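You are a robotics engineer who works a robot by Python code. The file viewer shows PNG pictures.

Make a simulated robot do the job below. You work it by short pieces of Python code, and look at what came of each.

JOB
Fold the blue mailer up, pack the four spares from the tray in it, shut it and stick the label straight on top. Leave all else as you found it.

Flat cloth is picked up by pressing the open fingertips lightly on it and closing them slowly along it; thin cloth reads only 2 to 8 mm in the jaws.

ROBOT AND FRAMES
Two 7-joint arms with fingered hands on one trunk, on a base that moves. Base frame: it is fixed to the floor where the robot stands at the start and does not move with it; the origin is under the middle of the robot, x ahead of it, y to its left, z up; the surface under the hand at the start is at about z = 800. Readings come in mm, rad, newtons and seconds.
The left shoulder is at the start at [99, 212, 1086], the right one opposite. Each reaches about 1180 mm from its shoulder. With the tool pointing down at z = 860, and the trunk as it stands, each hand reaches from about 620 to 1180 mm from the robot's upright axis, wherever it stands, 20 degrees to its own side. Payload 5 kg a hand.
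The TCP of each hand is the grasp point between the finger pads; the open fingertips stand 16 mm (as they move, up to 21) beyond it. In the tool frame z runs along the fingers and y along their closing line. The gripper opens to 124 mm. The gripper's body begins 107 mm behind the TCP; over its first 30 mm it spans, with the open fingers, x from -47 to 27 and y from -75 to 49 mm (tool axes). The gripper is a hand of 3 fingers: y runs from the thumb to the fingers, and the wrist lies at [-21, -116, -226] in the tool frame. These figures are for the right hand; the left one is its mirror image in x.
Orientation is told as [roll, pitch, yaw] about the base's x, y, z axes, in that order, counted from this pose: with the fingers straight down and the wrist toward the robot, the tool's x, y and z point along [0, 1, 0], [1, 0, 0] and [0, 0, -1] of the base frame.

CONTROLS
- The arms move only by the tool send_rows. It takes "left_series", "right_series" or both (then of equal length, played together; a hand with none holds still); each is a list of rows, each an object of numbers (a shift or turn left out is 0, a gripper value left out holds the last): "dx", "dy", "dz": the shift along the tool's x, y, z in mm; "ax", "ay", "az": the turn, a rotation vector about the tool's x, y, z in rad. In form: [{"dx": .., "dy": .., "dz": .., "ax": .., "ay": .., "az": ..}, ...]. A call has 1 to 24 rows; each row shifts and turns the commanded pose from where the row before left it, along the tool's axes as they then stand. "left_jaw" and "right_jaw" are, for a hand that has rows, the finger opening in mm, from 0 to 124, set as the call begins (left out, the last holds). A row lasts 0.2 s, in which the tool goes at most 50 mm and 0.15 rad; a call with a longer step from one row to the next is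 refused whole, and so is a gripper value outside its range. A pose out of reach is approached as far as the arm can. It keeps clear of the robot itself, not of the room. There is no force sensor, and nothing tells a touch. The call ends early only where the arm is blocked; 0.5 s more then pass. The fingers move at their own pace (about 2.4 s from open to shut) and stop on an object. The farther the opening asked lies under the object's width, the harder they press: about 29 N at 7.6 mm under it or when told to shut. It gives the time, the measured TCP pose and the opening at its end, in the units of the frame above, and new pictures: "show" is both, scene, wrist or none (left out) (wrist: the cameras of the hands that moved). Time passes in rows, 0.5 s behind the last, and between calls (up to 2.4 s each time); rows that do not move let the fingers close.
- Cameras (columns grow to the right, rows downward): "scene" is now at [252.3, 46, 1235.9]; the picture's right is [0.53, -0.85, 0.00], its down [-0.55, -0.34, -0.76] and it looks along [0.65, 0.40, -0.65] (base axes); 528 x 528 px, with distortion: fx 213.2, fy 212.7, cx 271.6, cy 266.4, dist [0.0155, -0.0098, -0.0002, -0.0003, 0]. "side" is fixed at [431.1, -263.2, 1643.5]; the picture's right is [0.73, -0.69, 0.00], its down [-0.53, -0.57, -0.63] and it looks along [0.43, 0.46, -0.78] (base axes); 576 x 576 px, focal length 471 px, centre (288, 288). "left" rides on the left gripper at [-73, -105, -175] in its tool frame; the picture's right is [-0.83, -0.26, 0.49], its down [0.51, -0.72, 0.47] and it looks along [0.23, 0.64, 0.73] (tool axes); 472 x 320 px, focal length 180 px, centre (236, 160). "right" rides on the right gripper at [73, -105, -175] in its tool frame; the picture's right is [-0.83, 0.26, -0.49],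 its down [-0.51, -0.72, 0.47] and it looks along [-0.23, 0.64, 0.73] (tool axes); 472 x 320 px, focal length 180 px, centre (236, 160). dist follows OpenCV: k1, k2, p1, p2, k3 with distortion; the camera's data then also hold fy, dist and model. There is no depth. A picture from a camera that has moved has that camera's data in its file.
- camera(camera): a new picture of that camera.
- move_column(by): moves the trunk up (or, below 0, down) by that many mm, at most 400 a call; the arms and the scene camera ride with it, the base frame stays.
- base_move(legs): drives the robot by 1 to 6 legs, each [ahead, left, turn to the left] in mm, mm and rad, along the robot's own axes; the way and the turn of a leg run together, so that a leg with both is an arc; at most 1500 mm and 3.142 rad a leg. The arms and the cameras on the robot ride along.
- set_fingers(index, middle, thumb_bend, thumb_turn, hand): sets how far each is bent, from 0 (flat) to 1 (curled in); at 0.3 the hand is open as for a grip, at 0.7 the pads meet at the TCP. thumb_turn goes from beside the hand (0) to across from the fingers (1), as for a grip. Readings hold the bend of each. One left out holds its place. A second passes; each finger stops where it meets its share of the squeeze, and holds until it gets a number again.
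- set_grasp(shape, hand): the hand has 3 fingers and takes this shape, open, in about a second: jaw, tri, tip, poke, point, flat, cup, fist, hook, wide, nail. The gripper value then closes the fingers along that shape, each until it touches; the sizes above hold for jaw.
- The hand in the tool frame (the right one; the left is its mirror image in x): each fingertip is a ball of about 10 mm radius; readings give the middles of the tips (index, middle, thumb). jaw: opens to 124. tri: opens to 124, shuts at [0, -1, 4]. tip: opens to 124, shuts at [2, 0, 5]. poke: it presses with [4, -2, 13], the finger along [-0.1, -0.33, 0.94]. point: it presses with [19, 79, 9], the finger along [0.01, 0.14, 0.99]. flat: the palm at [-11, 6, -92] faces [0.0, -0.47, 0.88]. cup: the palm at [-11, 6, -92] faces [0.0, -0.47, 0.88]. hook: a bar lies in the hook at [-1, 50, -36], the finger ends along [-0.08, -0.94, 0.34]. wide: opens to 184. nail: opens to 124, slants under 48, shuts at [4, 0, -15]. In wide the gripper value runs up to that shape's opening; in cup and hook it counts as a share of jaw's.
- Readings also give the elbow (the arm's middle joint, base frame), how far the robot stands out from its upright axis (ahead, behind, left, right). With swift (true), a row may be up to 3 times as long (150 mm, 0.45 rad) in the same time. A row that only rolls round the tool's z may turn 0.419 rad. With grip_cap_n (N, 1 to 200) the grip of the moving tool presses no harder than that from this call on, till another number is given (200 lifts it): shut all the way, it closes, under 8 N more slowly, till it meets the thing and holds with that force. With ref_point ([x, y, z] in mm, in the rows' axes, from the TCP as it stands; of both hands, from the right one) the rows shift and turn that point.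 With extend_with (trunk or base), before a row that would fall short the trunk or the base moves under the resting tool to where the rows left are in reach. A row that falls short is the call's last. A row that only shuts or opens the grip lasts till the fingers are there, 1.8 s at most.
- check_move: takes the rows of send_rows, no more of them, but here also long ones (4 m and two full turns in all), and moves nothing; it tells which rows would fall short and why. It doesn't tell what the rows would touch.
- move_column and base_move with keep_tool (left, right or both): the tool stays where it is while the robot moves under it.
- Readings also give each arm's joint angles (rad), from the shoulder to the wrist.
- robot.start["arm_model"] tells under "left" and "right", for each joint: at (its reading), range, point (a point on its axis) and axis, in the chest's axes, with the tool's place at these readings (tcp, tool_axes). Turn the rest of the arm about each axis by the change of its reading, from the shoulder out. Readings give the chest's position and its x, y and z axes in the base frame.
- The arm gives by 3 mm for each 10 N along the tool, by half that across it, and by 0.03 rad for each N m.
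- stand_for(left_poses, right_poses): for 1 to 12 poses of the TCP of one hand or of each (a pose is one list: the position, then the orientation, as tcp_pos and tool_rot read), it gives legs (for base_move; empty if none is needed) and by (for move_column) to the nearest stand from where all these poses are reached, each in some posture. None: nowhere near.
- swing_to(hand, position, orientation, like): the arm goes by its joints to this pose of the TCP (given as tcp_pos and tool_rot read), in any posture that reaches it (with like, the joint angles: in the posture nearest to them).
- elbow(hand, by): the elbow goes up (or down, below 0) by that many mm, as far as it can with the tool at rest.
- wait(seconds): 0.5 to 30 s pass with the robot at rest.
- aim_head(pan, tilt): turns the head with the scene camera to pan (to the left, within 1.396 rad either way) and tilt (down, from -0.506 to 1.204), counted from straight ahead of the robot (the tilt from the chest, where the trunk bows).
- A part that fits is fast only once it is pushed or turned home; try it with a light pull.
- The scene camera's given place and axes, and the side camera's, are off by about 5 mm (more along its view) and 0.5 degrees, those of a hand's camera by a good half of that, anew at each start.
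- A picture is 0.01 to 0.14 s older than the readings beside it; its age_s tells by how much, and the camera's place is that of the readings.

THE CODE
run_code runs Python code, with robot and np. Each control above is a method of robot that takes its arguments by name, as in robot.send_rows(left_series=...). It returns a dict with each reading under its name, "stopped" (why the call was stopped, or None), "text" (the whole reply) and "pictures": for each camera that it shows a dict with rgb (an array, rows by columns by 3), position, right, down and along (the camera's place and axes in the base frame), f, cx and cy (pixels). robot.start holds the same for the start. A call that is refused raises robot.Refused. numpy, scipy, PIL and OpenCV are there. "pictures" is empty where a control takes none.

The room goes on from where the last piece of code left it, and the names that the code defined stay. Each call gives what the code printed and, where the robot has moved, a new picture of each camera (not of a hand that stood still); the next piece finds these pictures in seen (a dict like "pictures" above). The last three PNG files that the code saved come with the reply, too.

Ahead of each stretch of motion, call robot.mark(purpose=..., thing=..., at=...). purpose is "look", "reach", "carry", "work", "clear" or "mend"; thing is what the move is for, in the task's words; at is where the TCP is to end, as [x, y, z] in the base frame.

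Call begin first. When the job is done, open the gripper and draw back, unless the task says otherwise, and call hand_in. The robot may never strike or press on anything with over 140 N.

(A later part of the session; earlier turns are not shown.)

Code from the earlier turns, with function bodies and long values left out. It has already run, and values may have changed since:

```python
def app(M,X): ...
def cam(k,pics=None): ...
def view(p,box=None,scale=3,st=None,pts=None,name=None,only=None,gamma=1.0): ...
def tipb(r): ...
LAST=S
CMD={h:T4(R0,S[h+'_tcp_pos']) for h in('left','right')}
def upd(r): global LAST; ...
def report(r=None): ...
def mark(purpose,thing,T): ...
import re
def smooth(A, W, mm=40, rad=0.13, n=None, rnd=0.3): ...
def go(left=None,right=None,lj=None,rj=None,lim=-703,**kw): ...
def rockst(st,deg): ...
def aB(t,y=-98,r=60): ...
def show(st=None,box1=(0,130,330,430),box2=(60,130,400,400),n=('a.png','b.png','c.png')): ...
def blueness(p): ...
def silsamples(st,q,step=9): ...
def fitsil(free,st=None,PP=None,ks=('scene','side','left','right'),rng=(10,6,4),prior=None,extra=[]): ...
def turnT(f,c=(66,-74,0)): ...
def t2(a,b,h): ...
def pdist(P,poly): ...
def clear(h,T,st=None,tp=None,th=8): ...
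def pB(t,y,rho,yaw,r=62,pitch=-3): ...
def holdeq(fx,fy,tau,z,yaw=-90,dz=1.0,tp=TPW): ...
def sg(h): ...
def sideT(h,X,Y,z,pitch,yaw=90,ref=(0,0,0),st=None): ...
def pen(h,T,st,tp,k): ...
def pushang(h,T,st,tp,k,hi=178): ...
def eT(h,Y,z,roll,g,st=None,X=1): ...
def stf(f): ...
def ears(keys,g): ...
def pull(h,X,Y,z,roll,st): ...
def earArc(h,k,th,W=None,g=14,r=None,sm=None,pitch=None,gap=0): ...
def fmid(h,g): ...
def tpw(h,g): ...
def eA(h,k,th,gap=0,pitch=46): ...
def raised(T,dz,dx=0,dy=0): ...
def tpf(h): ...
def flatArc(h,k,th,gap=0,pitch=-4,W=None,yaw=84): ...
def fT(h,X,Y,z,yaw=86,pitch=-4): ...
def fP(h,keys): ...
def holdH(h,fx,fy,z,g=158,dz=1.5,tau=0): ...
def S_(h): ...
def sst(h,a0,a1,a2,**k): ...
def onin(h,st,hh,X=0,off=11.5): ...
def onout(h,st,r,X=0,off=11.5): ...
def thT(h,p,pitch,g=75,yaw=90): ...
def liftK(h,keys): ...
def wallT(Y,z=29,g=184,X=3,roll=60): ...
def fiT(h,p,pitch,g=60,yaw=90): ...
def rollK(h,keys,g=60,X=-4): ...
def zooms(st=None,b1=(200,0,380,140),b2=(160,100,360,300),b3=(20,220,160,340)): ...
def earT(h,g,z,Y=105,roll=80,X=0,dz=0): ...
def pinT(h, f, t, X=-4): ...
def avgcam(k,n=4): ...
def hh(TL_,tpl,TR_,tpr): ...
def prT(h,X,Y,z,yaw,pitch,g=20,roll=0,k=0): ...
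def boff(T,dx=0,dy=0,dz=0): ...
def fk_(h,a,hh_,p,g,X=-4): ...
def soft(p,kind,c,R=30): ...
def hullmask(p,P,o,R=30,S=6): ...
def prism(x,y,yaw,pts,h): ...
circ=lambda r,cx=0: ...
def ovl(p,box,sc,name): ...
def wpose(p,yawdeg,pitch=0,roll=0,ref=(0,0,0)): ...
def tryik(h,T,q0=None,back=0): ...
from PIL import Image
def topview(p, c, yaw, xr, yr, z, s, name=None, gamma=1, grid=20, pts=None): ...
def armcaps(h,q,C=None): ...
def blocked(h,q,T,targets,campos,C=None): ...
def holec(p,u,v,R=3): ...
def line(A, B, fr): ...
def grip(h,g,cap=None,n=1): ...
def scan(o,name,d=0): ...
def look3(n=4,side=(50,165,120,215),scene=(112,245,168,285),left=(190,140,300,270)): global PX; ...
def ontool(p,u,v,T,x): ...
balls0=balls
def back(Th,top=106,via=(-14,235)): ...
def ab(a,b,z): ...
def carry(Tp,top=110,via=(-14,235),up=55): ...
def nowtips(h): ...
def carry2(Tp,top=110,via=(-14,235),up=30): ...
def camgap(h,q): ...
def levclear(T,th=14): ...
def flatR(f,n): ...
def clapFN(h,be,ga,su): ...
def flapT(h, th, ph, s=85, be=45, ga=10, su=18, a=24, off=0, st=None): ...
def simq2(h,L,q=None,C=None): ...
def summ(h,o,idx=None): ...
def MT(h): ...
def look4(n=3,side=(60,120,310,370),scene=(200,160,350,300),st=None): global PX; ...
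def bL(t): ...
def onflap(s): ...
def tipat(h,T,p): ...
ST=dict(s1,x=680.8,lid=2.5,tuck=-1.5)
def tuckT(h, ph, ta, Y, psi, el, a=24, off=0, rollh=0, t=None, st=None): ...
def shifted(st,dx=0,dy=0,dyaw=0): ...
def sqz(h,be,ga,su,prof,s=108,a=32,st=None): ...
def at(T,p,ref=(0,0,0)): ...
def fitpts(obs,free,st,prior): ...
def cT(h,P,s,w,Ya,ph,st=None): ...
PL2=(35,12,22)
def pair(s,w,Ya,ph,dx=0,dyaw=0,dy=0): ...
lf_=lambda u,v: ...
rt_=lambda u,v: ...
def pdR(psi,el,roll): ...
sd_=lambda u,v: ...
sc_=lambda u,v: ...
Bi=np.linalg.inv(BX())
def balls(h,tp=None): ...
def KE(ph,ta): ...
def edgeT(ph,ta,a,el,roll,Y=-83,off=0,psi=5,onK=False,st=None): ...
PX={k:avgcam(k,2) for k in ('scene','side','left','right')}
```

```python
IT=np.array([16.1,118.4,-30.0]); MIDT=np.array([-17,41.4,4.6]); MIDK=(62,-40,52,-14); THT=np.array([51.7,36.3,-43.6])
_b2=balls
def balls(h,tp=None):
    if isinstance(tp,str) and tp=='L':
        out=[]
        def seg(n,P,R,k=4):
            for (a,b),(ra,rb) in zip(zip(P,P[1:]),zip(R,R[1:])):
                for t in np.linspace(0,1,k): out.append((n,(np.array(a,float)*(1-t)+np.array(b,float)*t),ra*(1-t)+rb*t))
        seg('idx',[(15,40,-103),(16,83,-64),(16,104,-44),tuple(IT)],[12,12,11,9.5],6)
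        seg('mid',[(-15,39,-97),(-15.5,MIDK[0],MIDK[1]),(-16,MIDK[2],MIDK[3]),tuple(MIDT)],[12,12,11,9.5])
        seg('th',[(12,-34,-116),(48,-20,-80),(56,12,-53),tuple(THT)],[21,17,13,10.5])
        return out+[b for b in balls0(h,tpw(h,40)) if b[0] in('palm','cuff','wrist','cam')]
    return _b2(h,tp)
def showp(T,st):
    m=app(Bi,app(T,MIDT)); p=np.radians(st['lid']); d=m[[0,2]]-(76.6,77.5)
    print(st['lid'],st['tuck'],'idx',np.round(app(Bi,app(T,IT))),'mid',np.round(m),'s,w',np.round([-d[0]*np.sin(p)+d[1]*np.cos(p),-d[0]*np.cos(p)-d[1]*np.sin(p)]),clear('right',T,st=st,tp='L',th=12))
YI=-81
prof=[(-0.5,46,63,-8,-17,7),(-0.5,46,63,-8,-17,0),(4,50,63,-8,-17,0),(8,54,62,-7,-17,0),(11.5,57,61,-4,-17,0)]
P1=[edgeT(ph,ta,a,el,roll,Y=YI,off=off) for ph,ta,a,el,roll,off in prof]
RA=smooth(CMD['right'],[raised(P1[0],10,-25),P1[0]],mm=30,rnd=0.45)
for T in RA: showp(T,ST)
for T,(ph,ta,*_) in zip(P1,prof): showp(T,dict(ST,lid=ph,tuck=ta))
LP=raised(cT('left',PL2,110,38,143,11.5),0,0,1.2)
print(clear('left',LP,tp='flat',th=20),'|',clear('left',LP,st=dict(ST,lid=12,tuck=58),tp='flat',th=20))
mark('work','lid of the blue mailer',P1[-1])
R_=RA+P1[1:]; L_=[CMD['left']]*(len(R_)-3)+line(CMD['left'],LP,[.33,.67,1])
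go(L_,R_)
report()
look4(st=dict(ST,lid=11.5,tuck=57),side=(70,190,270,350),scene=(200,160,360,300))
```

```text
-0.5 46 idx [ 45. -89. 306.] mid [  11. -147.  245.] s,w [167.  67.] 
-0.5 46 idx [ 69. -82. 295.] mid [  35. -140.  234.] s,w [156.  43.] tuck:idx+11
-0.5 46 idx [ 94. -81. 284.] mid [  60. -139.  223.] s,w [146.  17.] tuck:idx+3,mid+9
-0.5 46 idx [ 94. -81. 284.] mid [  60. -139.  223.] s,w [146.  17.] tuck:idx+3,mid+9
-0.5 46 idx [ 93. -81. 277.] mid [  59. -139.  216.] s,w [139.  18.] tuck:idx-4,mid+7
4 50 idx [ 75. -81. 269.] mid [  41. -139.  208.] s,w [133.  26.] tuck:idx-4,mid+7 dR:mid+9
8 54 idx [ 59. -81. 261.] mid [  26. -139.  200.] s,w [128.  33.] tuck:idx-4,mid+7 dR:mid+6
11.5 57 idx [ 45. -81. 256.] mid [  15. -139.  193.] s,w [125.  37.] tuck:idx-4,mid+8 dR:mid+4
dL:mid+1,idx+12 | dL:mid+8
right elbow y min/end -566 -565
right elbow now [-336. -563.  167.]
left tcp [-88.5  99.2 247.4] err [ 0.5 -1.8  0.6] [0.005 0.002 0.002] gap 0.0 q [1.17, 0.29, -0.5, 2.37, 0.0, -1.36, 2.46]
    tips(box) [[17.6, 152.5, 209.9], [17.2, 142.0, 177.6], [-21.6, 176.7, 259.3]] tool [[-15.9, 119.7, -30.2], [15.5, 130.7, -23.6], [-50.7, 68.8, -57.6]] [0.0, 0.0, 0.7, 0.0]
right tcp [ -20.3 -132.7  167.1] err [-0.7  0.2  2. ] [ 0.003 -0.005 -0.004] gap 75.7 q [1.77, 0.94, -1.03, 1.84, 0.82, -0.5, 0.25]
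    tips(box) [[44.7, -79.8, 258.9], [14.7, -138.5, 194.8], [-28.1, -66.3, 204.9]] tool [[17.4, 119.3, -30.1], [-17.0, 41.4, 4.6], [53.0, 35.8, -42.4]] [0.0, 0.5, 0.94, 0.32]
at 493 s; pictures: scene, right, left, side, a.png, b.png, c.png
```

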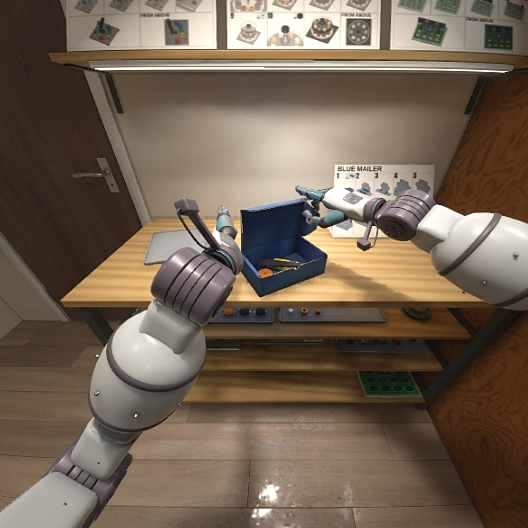

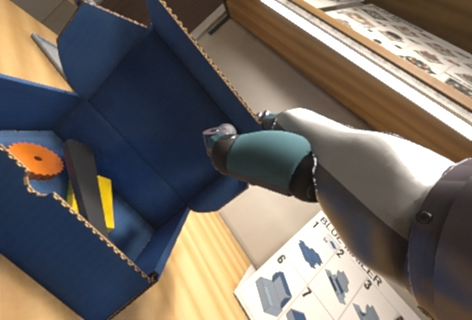

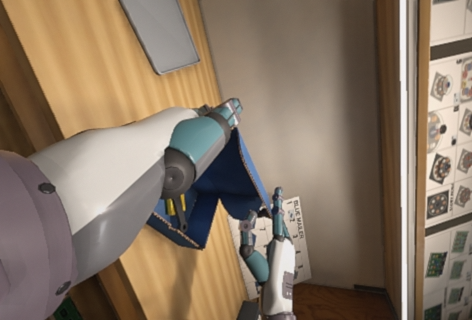

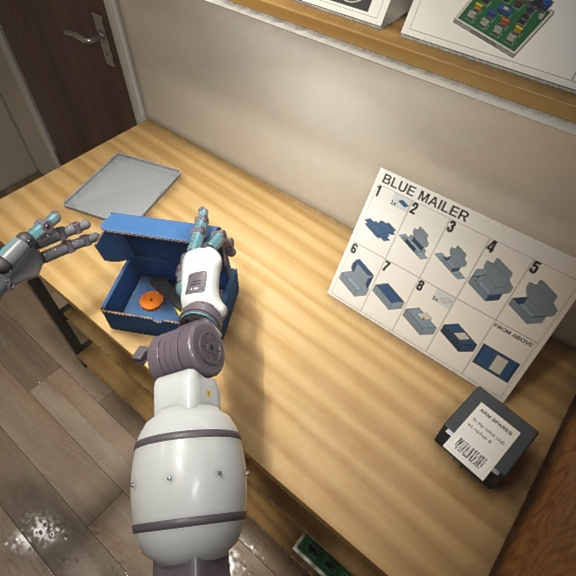

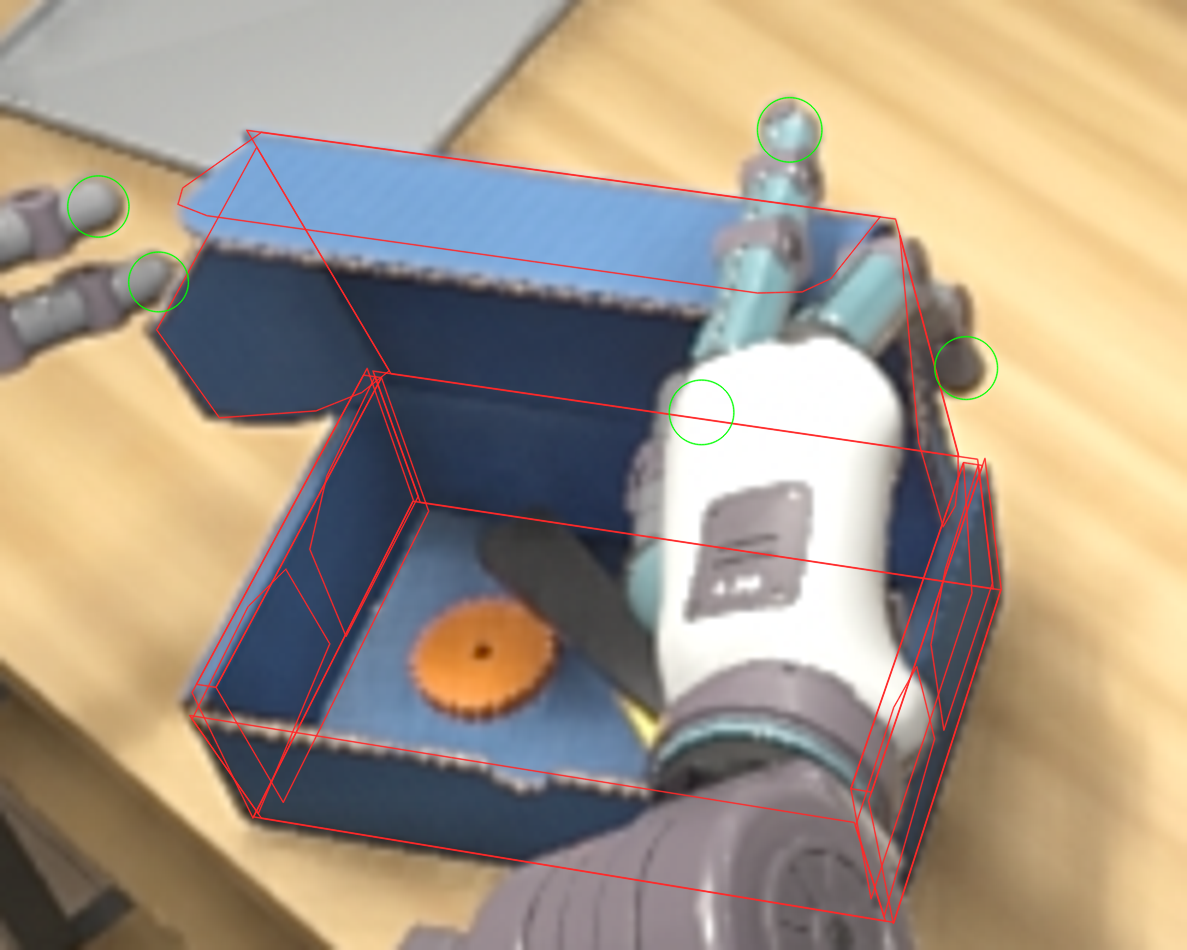

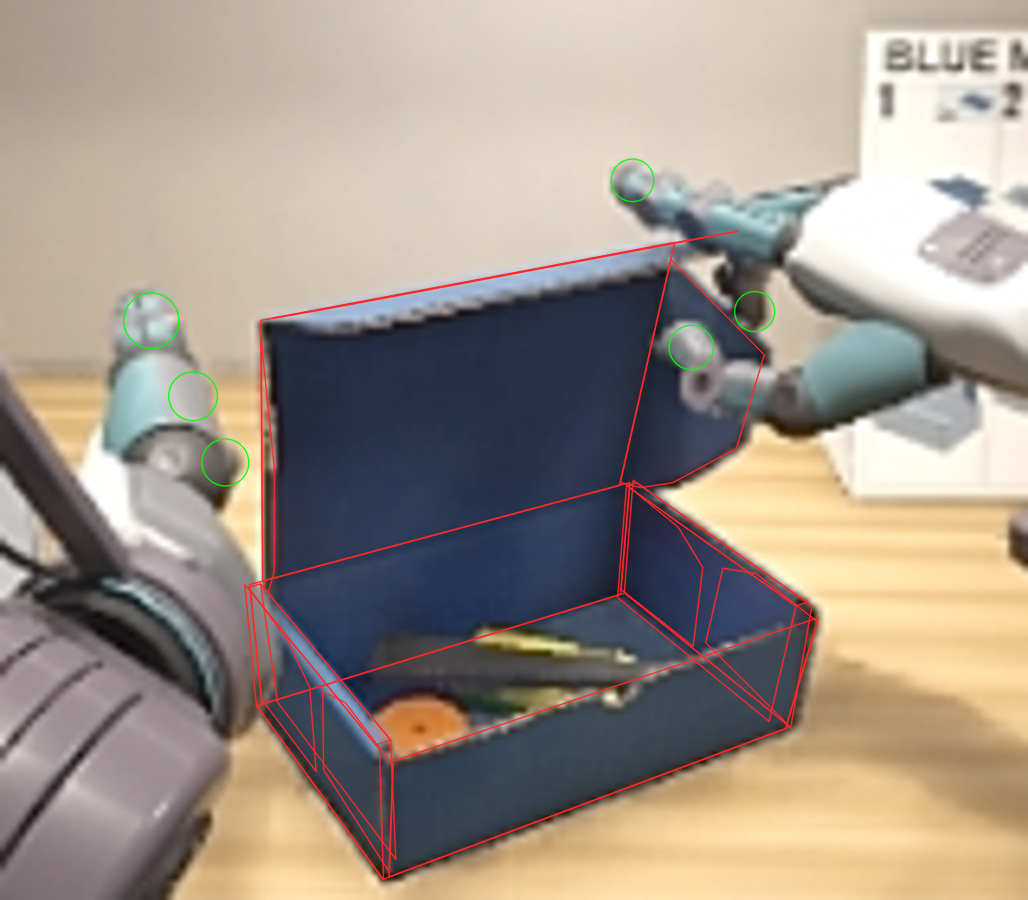

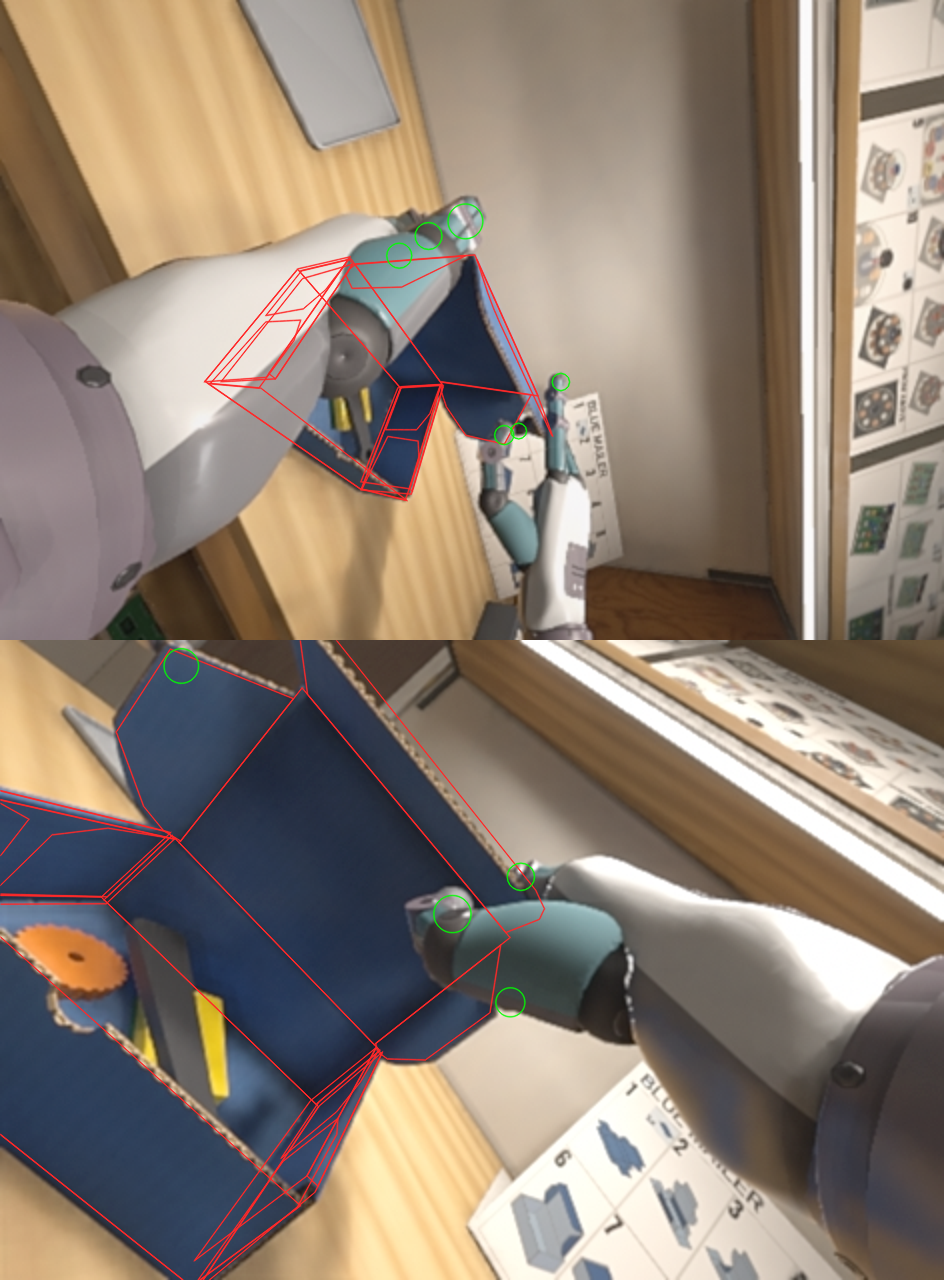

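```python
R2=[edgeT(ph,ta,a,el,roll,Y=Y) for ph,ta,a,el,roll,Y in[(12,57.5,61,-4,-12,-81),(12.3,57.5,61,-4,-6.5,-81.5),(12.5,57.5,61,-4,-1,-82),(12.5,57.5,61,-4,5,-82.5)]]
L2=[raised(cT('left',PL2,110,w,Ya,12.5),0,0,1.2) for w,Ya in[(36,133),(37,126),(38.5,119.5),(40,112.5)]]
for T,d in zip(R2,(74,83,92,101)): showp(T,dict(ST,lid=12.5,tuck=64,dR=d))
mark('work','dust flaps of the blue mailer',R2[-1])
go(L2,R2)
report()
look4(st=dict(ST,lid=12.5,tuck=64,dL=101,dR=101),side=(70,190,270,350),scene=(200,160,360,300))
```

```text
12.5 64 idx [ 43. -81. 255.] mid [  13. -133.  187.] s,w [120.  39.] tuck:idx+5,mid+5 dR:mid-1
12.5 64 idx [ 42. -82. 254.] mid [  11. -126.  182.] s,w [116.  41.] tuck:idx+4,mid+4 dR:mid-2
12.5 64 idx [ 42. -82. 254.] mid [  10. -119.  178.] s,w [112.  44.] tuck:idx+4,mid+4 dR:mid-1
12.5 64 idx [ 42. -83. 254.] mid [   9. -112.  175.] s,w [110.  45.] tuck:idx+4,mid+4 dR:mid-1
right elbow y min/end -562 -557
right elbow now [-342. -558.  144.]
left tcp [-91.9  70.3 246.3] err [ 0.8 -0.2  1. ] [0.007 0.002 0.006] gap 0.0 q [1.19, 0.24, -0.55, 2.32, -0.06, -1.36, 2.47]
    tips(box) [[13.9, 124.0, 208.9], [15.0, 114.9, 175.9], [-25.3, 148.0, 258.3]] tool [[-15.9, 119.7, -30.2], [15.4, 132.4, -24.6], [-50.7, 68.8, -57.6]] [0.0, 0.0, 0.7, 0.0]
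right tcp [-26.7 -96.7 155. ] err [ 0.2 -1.3  2.4] [ 0.001  0.    -0.005] gap 82.0 q [1.68, 0.92, -0.96, 1.86, 0.89, -0.51, 0.52]
    tips(box) [[41.8, -86.1, 268.6], [7.1, -110.7, 176.4], [-30.5, -48.1, 215.9]] tool [[15.3, 126.1, -39.7], [-14.5, 39.6, 4.3], [53.9, 37.0, -42.6]] [0.0, 0.51, 0.98, 0.31]
at 500 s; pictures: scene, right, left, side, a.png, b.png, c.png
```

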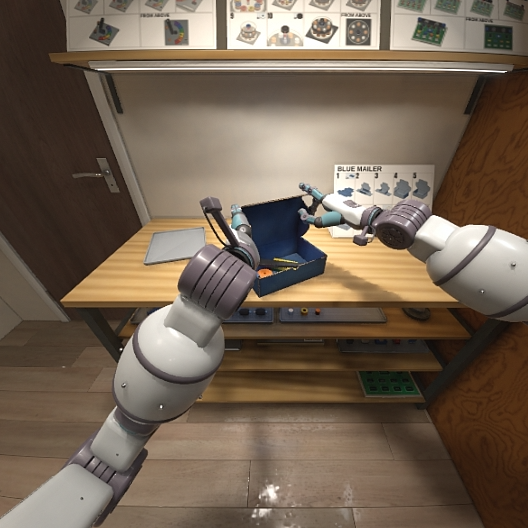

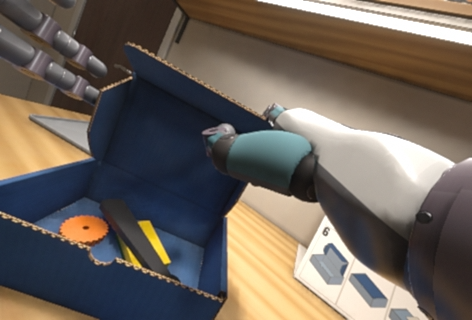

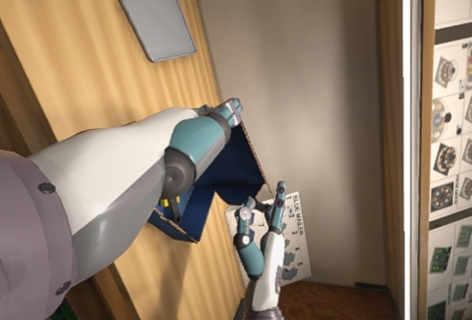

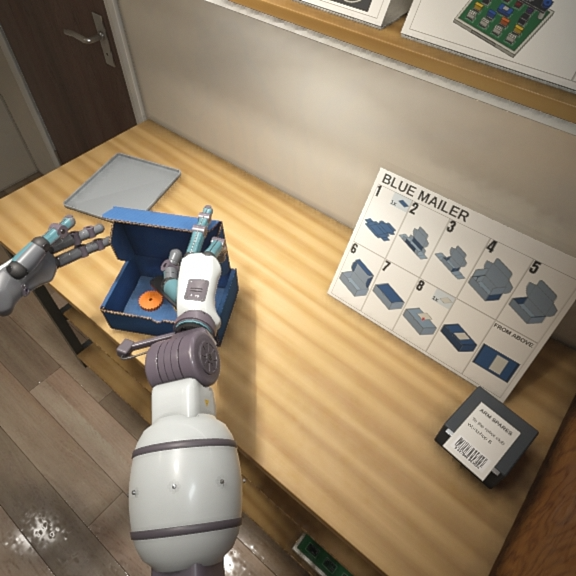

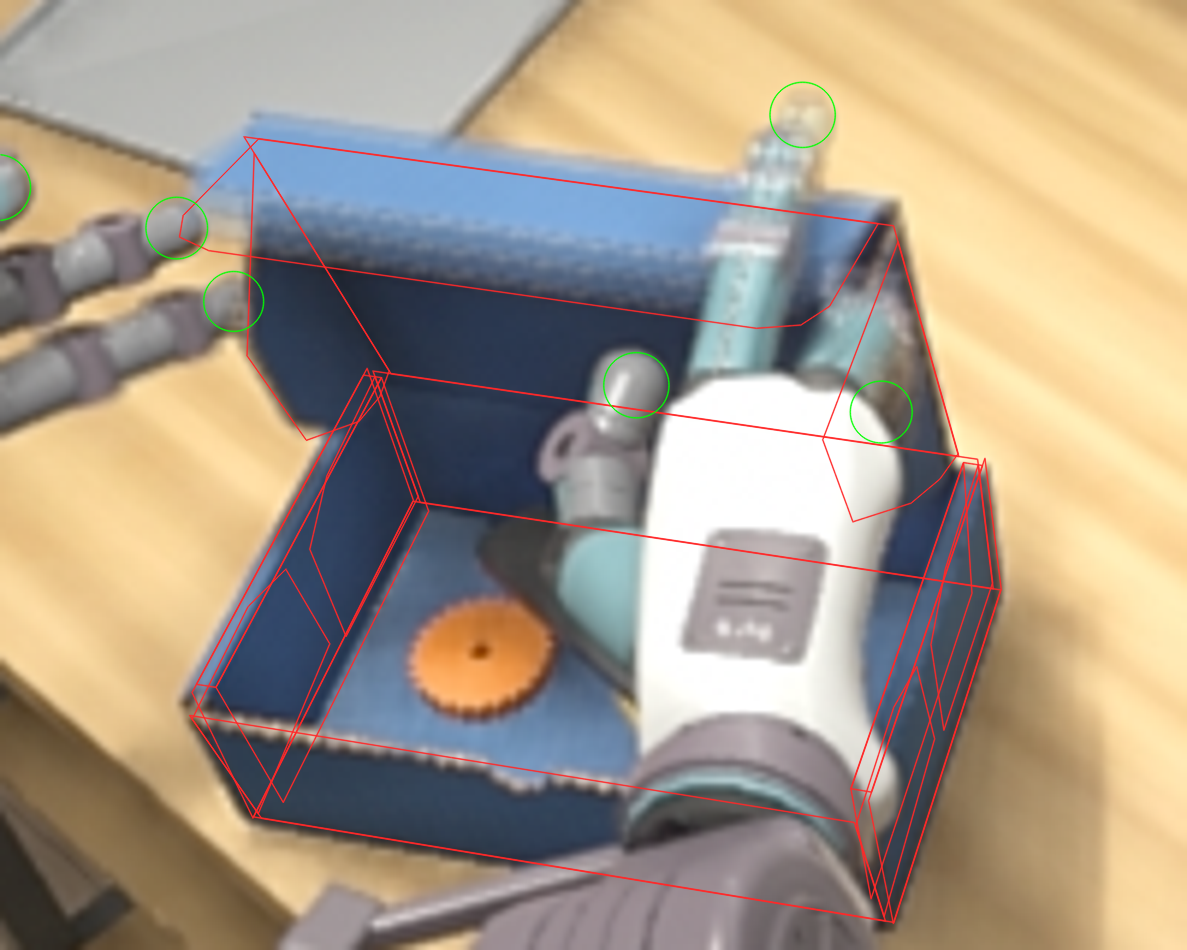

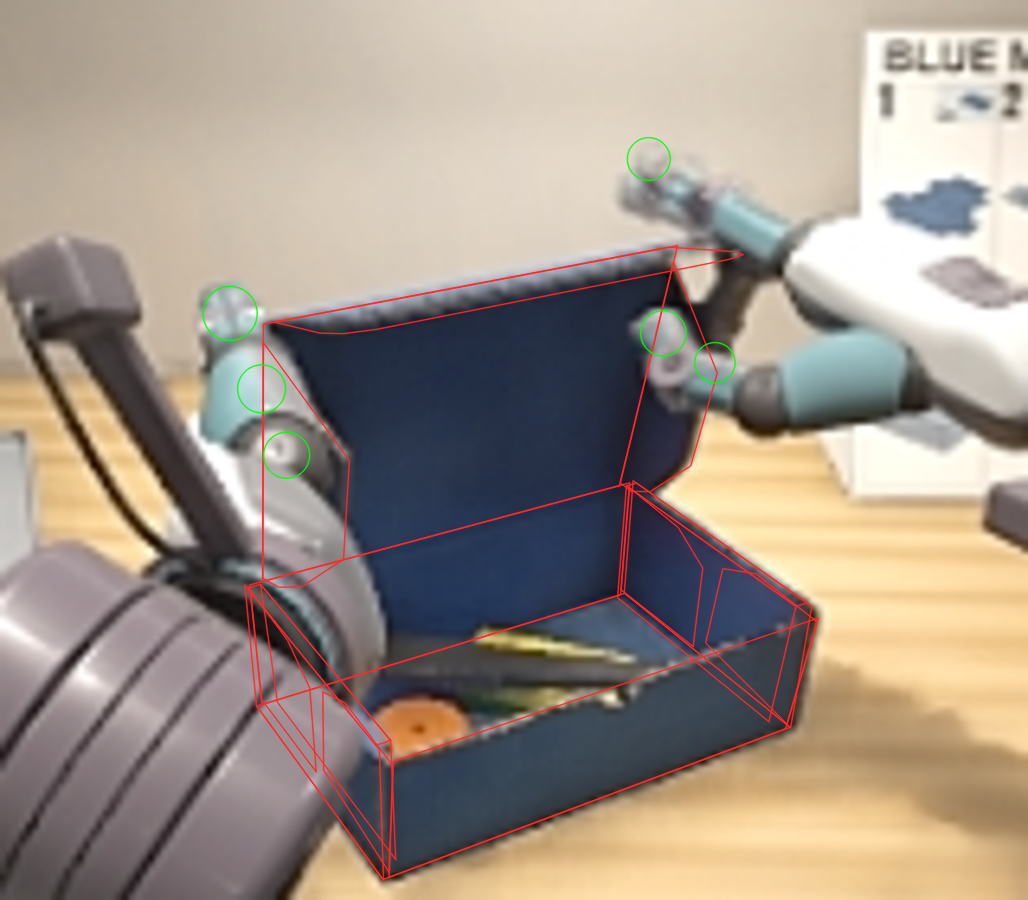

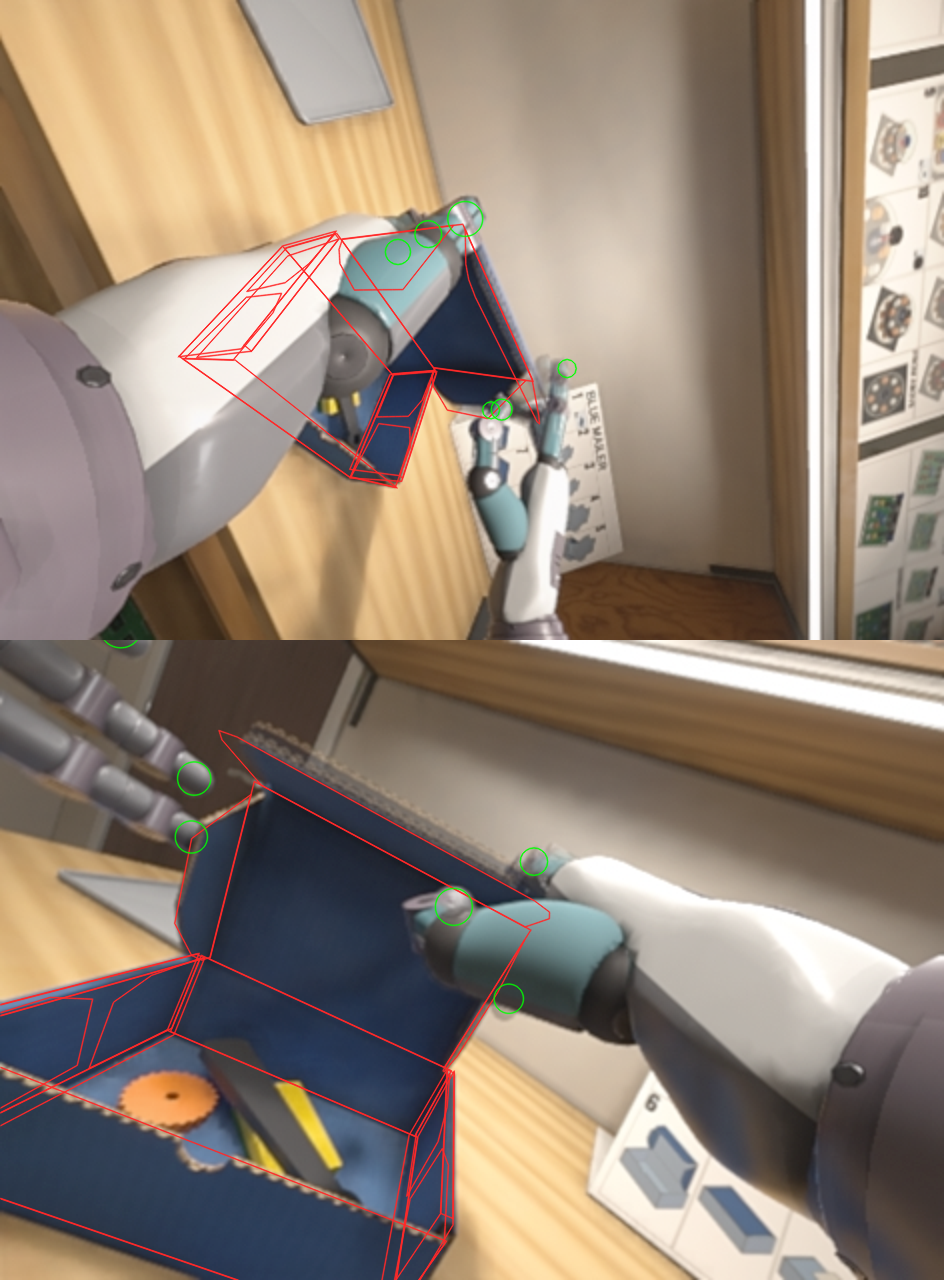

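```python
ims=[]
for i in range(4):
    p=robot.camera(camera='scene')['pictures']['scene']; ims.append(view(p,(270,170,350,240),6,gamma=0.8))
Image.fromarray(np.vstack([np.hstack(ims[:2]),np.hstack(ims[2:])])).save('a.png')
for i in range(4):
    t=robot.check_move(right_series=[dict(dx=0)])['text']
    print(np.round(app(np.linalg.inv(CMD['right']),np.array(eval(re.search(r'\(base frame\): (\[\[.*?\]\])',t).group(1))))).tolist())
```

```text
[[12.0, 124.0, -35.0], [-19.0, 37.0, 7.0], [54.0, 38.0, -41.0]]
[[12.0, 124.0, -35.0], [-19.0, 37.0, 7.0], [54.0, 38.0, -41.0]]
[[12.0, 124.0, -35.0], [-19.0, 37.0, 7.0], [54.0, 38.0, -41.0]]
[[12.0, 124.0, -35.0], [-19.0, 37.0, 7.0], [54.0, 38.0, -41.0]]
at 501 s; pictures: scene, side, a.png
```

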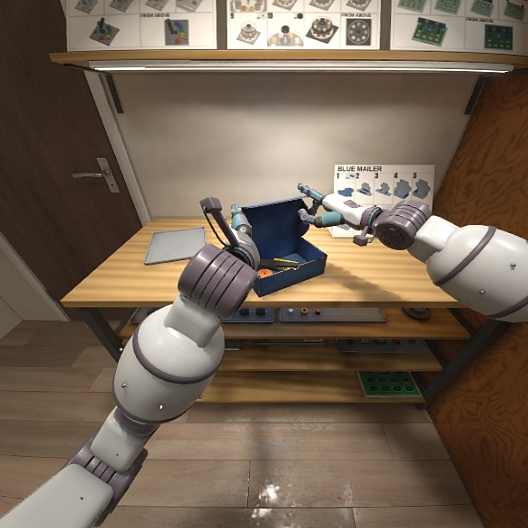

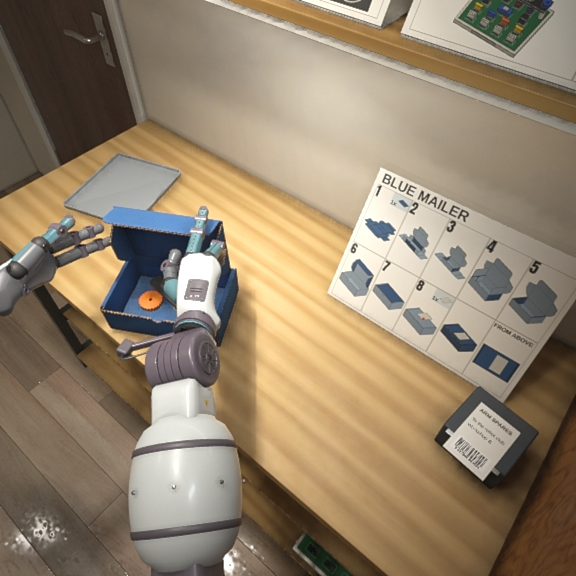

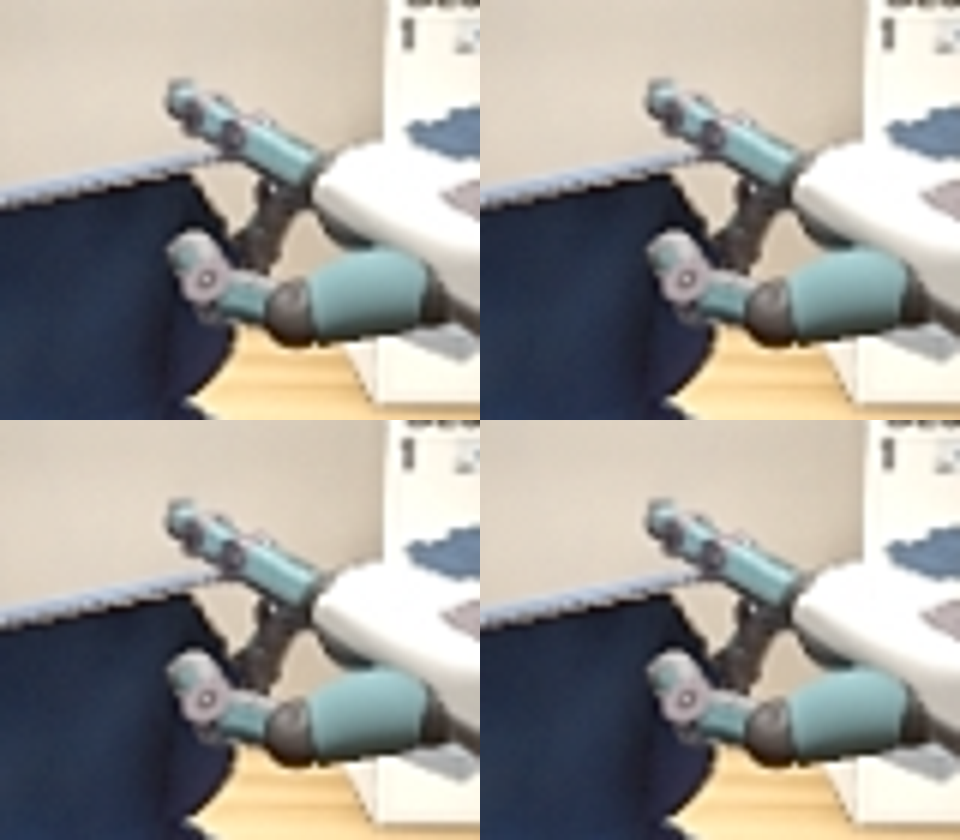

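```python
prof=[(16,61,67,-2.5),(21,63,70,-1),(26,63,74,0),(31,59,78,0),(35,55,81,0),(39,51,84,0)]
R3=[edgeT(ph,ta,a,el,5,Y=-82.5,off=-3) for ph,ta,a,el in prof]
L3=[raised(cT('left',PL2,108,w,112.5,ph),0,0,1.2) for (ph,*_),w in zip(prof,(39,39,39,39,39,39))]
for T,Tl,(ph,ta,*_) in zip(R3,L3,prof):
    st=dict(ST,lid=ph,tuck=ta,dR=101,dL=101); showp(T,st); print('       L',clear('left',Tl,st=st,tp='flat',th=8))
print(summ('left',simq2('left',L3)),summ('right',simq2('right',R3)))
mark('work','lid of the blue mailer',R3[-1])
go(L3,R3)
report()
look4(n=1,st=dict(ST,lid=38,tuck=52,dL=101,dR=101),side=(70,200,270,360),scene=(200,170,360,310))
```

```text
16 61 idx [ 36. -83. 242.] mid [   5. -111.  162.] s,w [101.  45.] lid:idx+9 tuck:idx-6,mid+11 dR:mid-1
       L dL:mid-1,idx+7
21 63 idx [ 25. -83. 231.] mid [  -4. -111.  150.] s,w [97. 49.] lid:idx+3 tuck:idx-7,mid+11 dR:mid-1
       L dL:mid-1,idx+6
26 63 idx [ 17. -82. 222.] mid [ -11. -111.  140.] s,w [94. 51.] lid:idx-2 tuck:idx-8,mid+10 dR:mid-1
       L dL:mid-1,idx+4
31 59 idx [  9. -83. 214.] mid [ -18. -111.  133.] s,w [96. 53.] lid:idx-4 tuck:idx-8,mid+10 dR:mid-1
       L dL:mid-1,idx+3
35 55 idx [  4. -82. 208.] mid [ -24. -111.  127.] s,w [98. 54.] lid:idx-4 tuck:idx-8,mid+10 dR:mid-1
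       L dL:mid-1,idx+2
39 51 idx [ -2. -83. 202.] mid [ -29. -111.  121.] s,w [100.  55.] lid:idx-5 tuck:idx-8,mid+9 dR:mid-1
       L dL:mid-1,idx+1
e0.000 m0.15 elbY323 elbZ-124..-102 cam110 [1.09, 0.24, -0.6, 2.36, -0.16, -1.31, 2.5] e0.000 m0.59 elbY-574 elbZ104..132 cam110 [1.47, 0.97, -0.87, 1.92, 0.71, -0.36, 0.59]
right elbow y min/end -575 -575
right elbow now [-395. -572.  100.]
left tcp [-126.    70.9  207.2] err [2.1 0.3 1.2] [0.005 0.004 0.004] gap 0.0 q [1.09, 0.24, -0.6, 2.37, -0.16, -1.33, 2.49]
    tips(box) [[-20.1, 124.3, 169.5], [-23.1, 111.8, 139.6], [-59.2, 148.5, 218.9]] tool [[-15.9, 119.7, -30.2], [14.7, 127.0, -22.0], [-50.7, 68.8, -57.6]] [0.0, 0.02, 0.7, 0.0]
right tcp [-63.4 -93.3 102.2] err [0.1 1.6 6.1] [ 0.006 -0.027 -0.002] gap 76.1 q [1.44, 0.96, -0.84, 1.93, 0.69, -0.35, 0.6]
    tips(box) [[-5.0, -81.5, 211.2], [-31.1, -111.3, 122.1], [-73.2, -45.3, 163.0]] tool [[16.5, 119.1, -31.1], [-18.9, 36.8, 7.3], [53.9, 37.0, -42.6]] [0.0, 0.52, 0.97, 0.32]
at 504 s; pictures: scene, right, left, side, a.png, b.png, c.png
```

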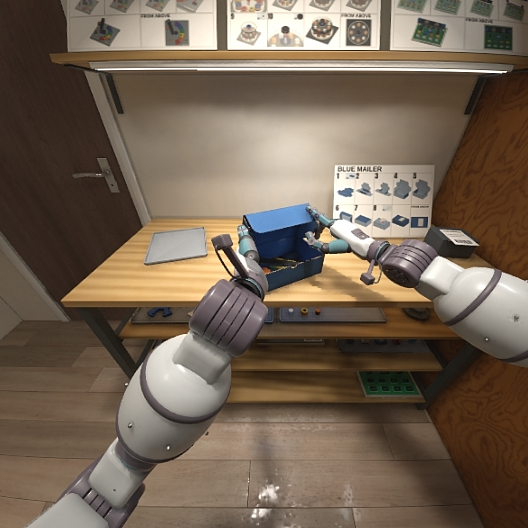

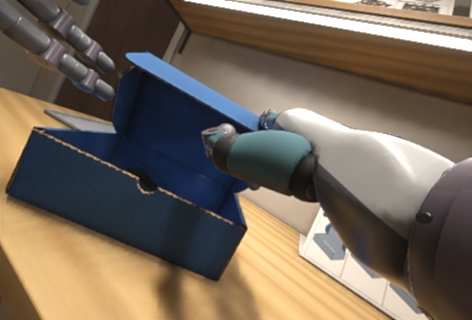

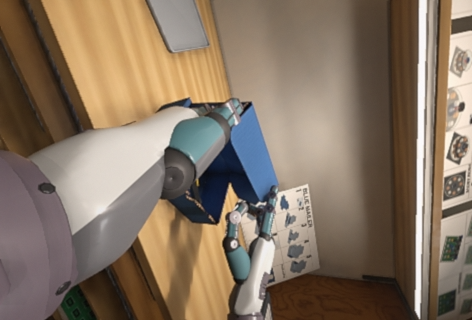

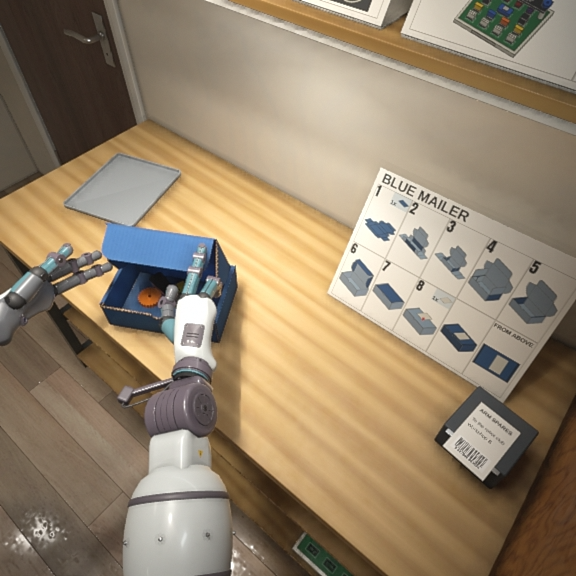

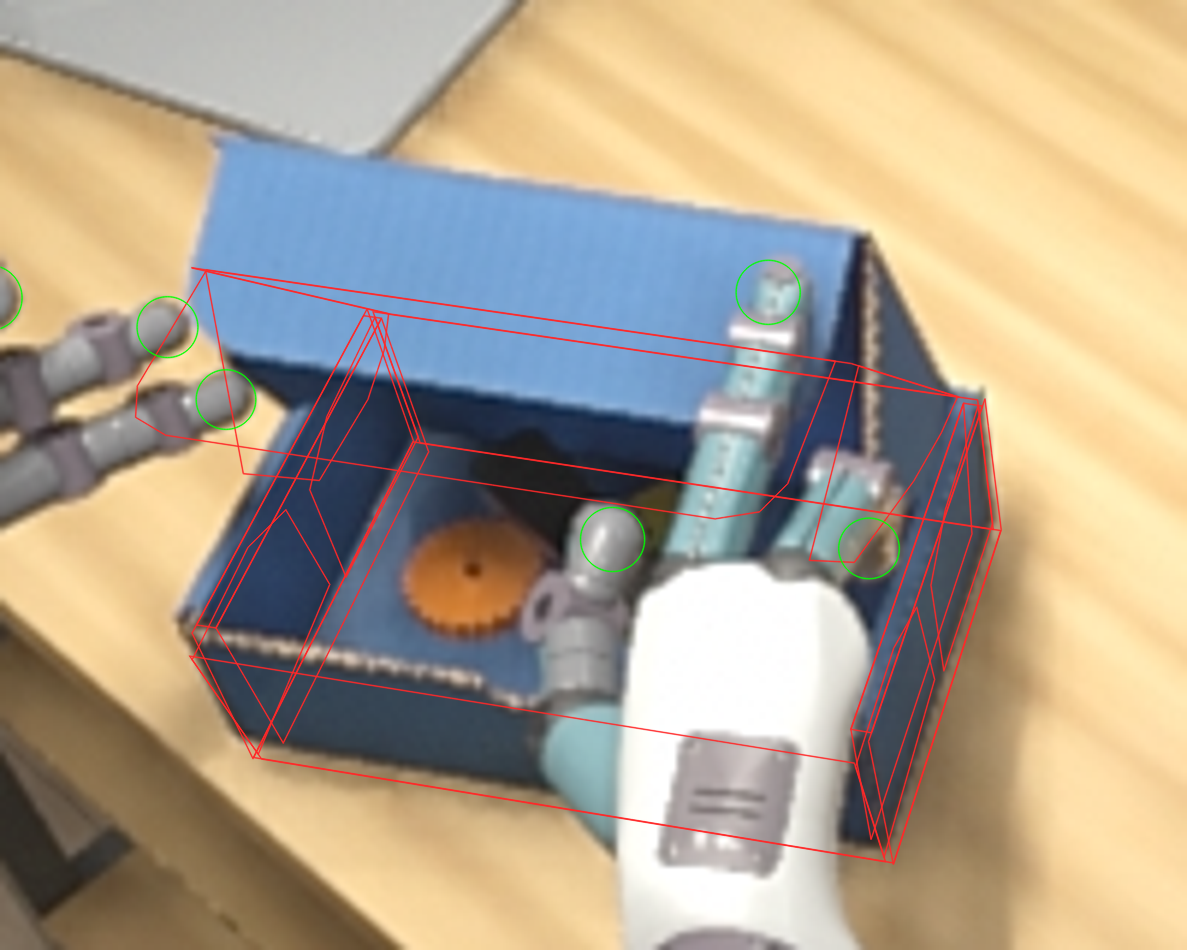

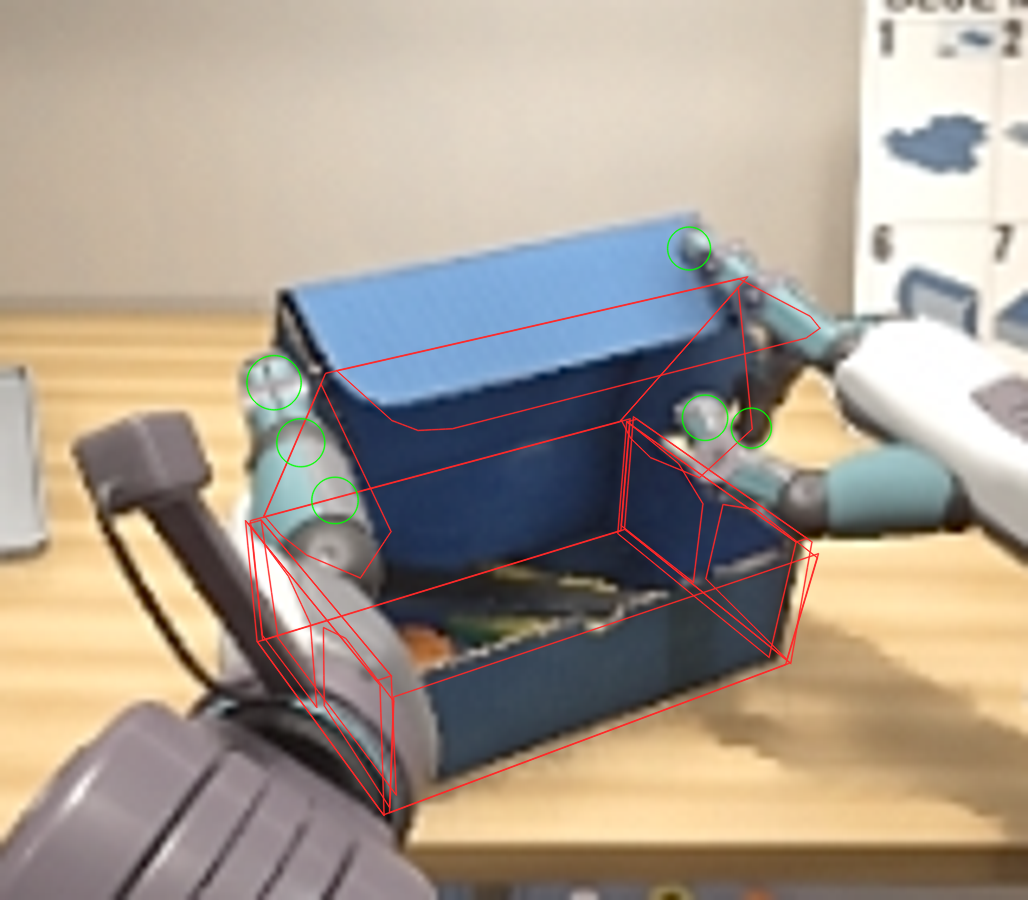

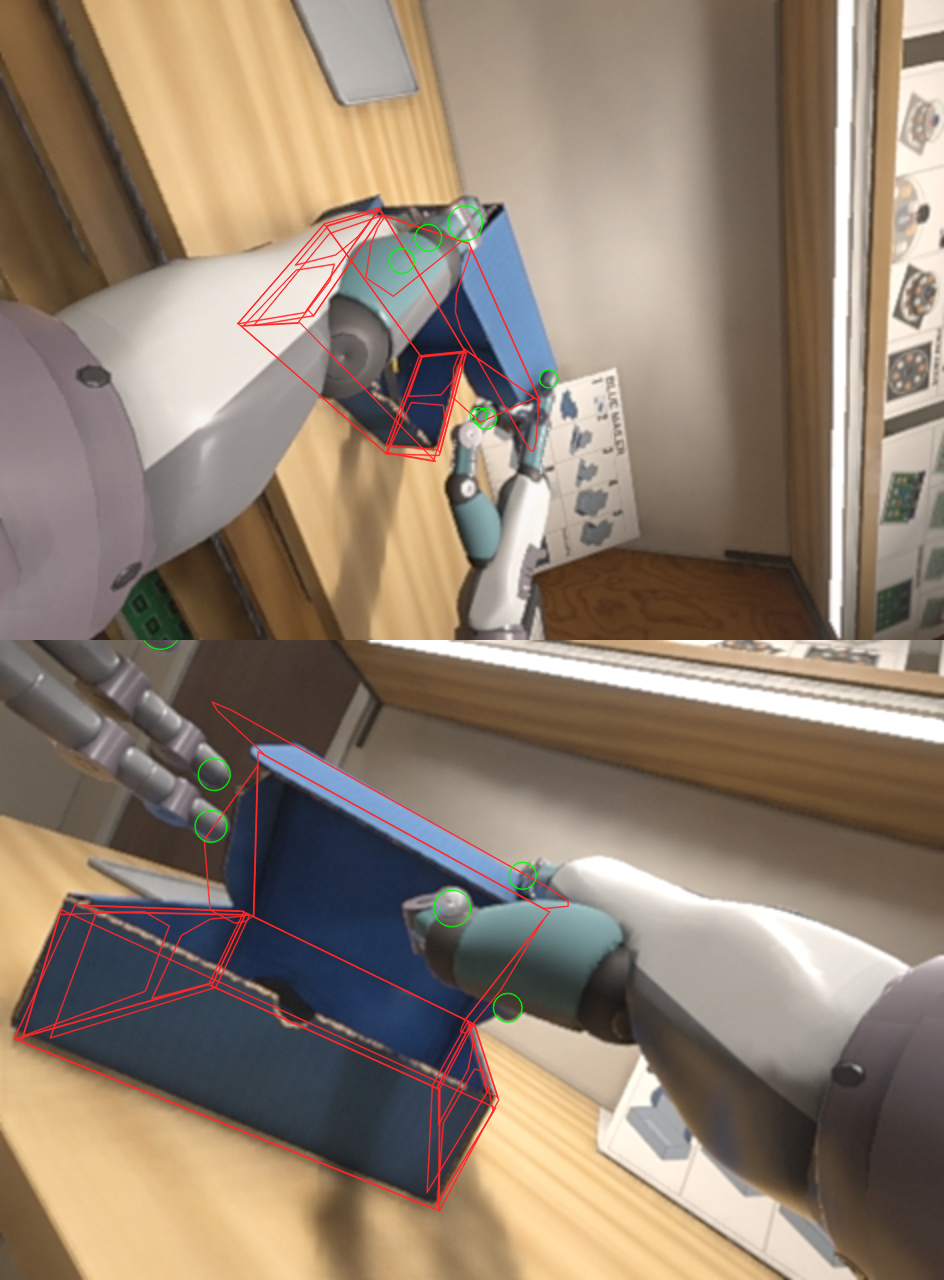

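```python
PX={k:avgcam(k,3) for k in ('scene','side','left','right')}
view(cam('side',PX),(85,210,250,350),7,name='a.png',gamma=0.6)
view(cam('right',PX),(0,20,290,300),4,name='b.png',gamma=0.55)
view(cam('left',PX),(140,80,300,250),6,name='c.png',gamma=0.55)
print(np.round(nowtips('right')).tolist())
```

```text
[[9.0, 120.0, -31.0], [-19.0, 37.0, 7.0], [53.0, 38.0, -42.0]]
at 504 s; pictures: scene, side, a.png, b.png, c.png
```

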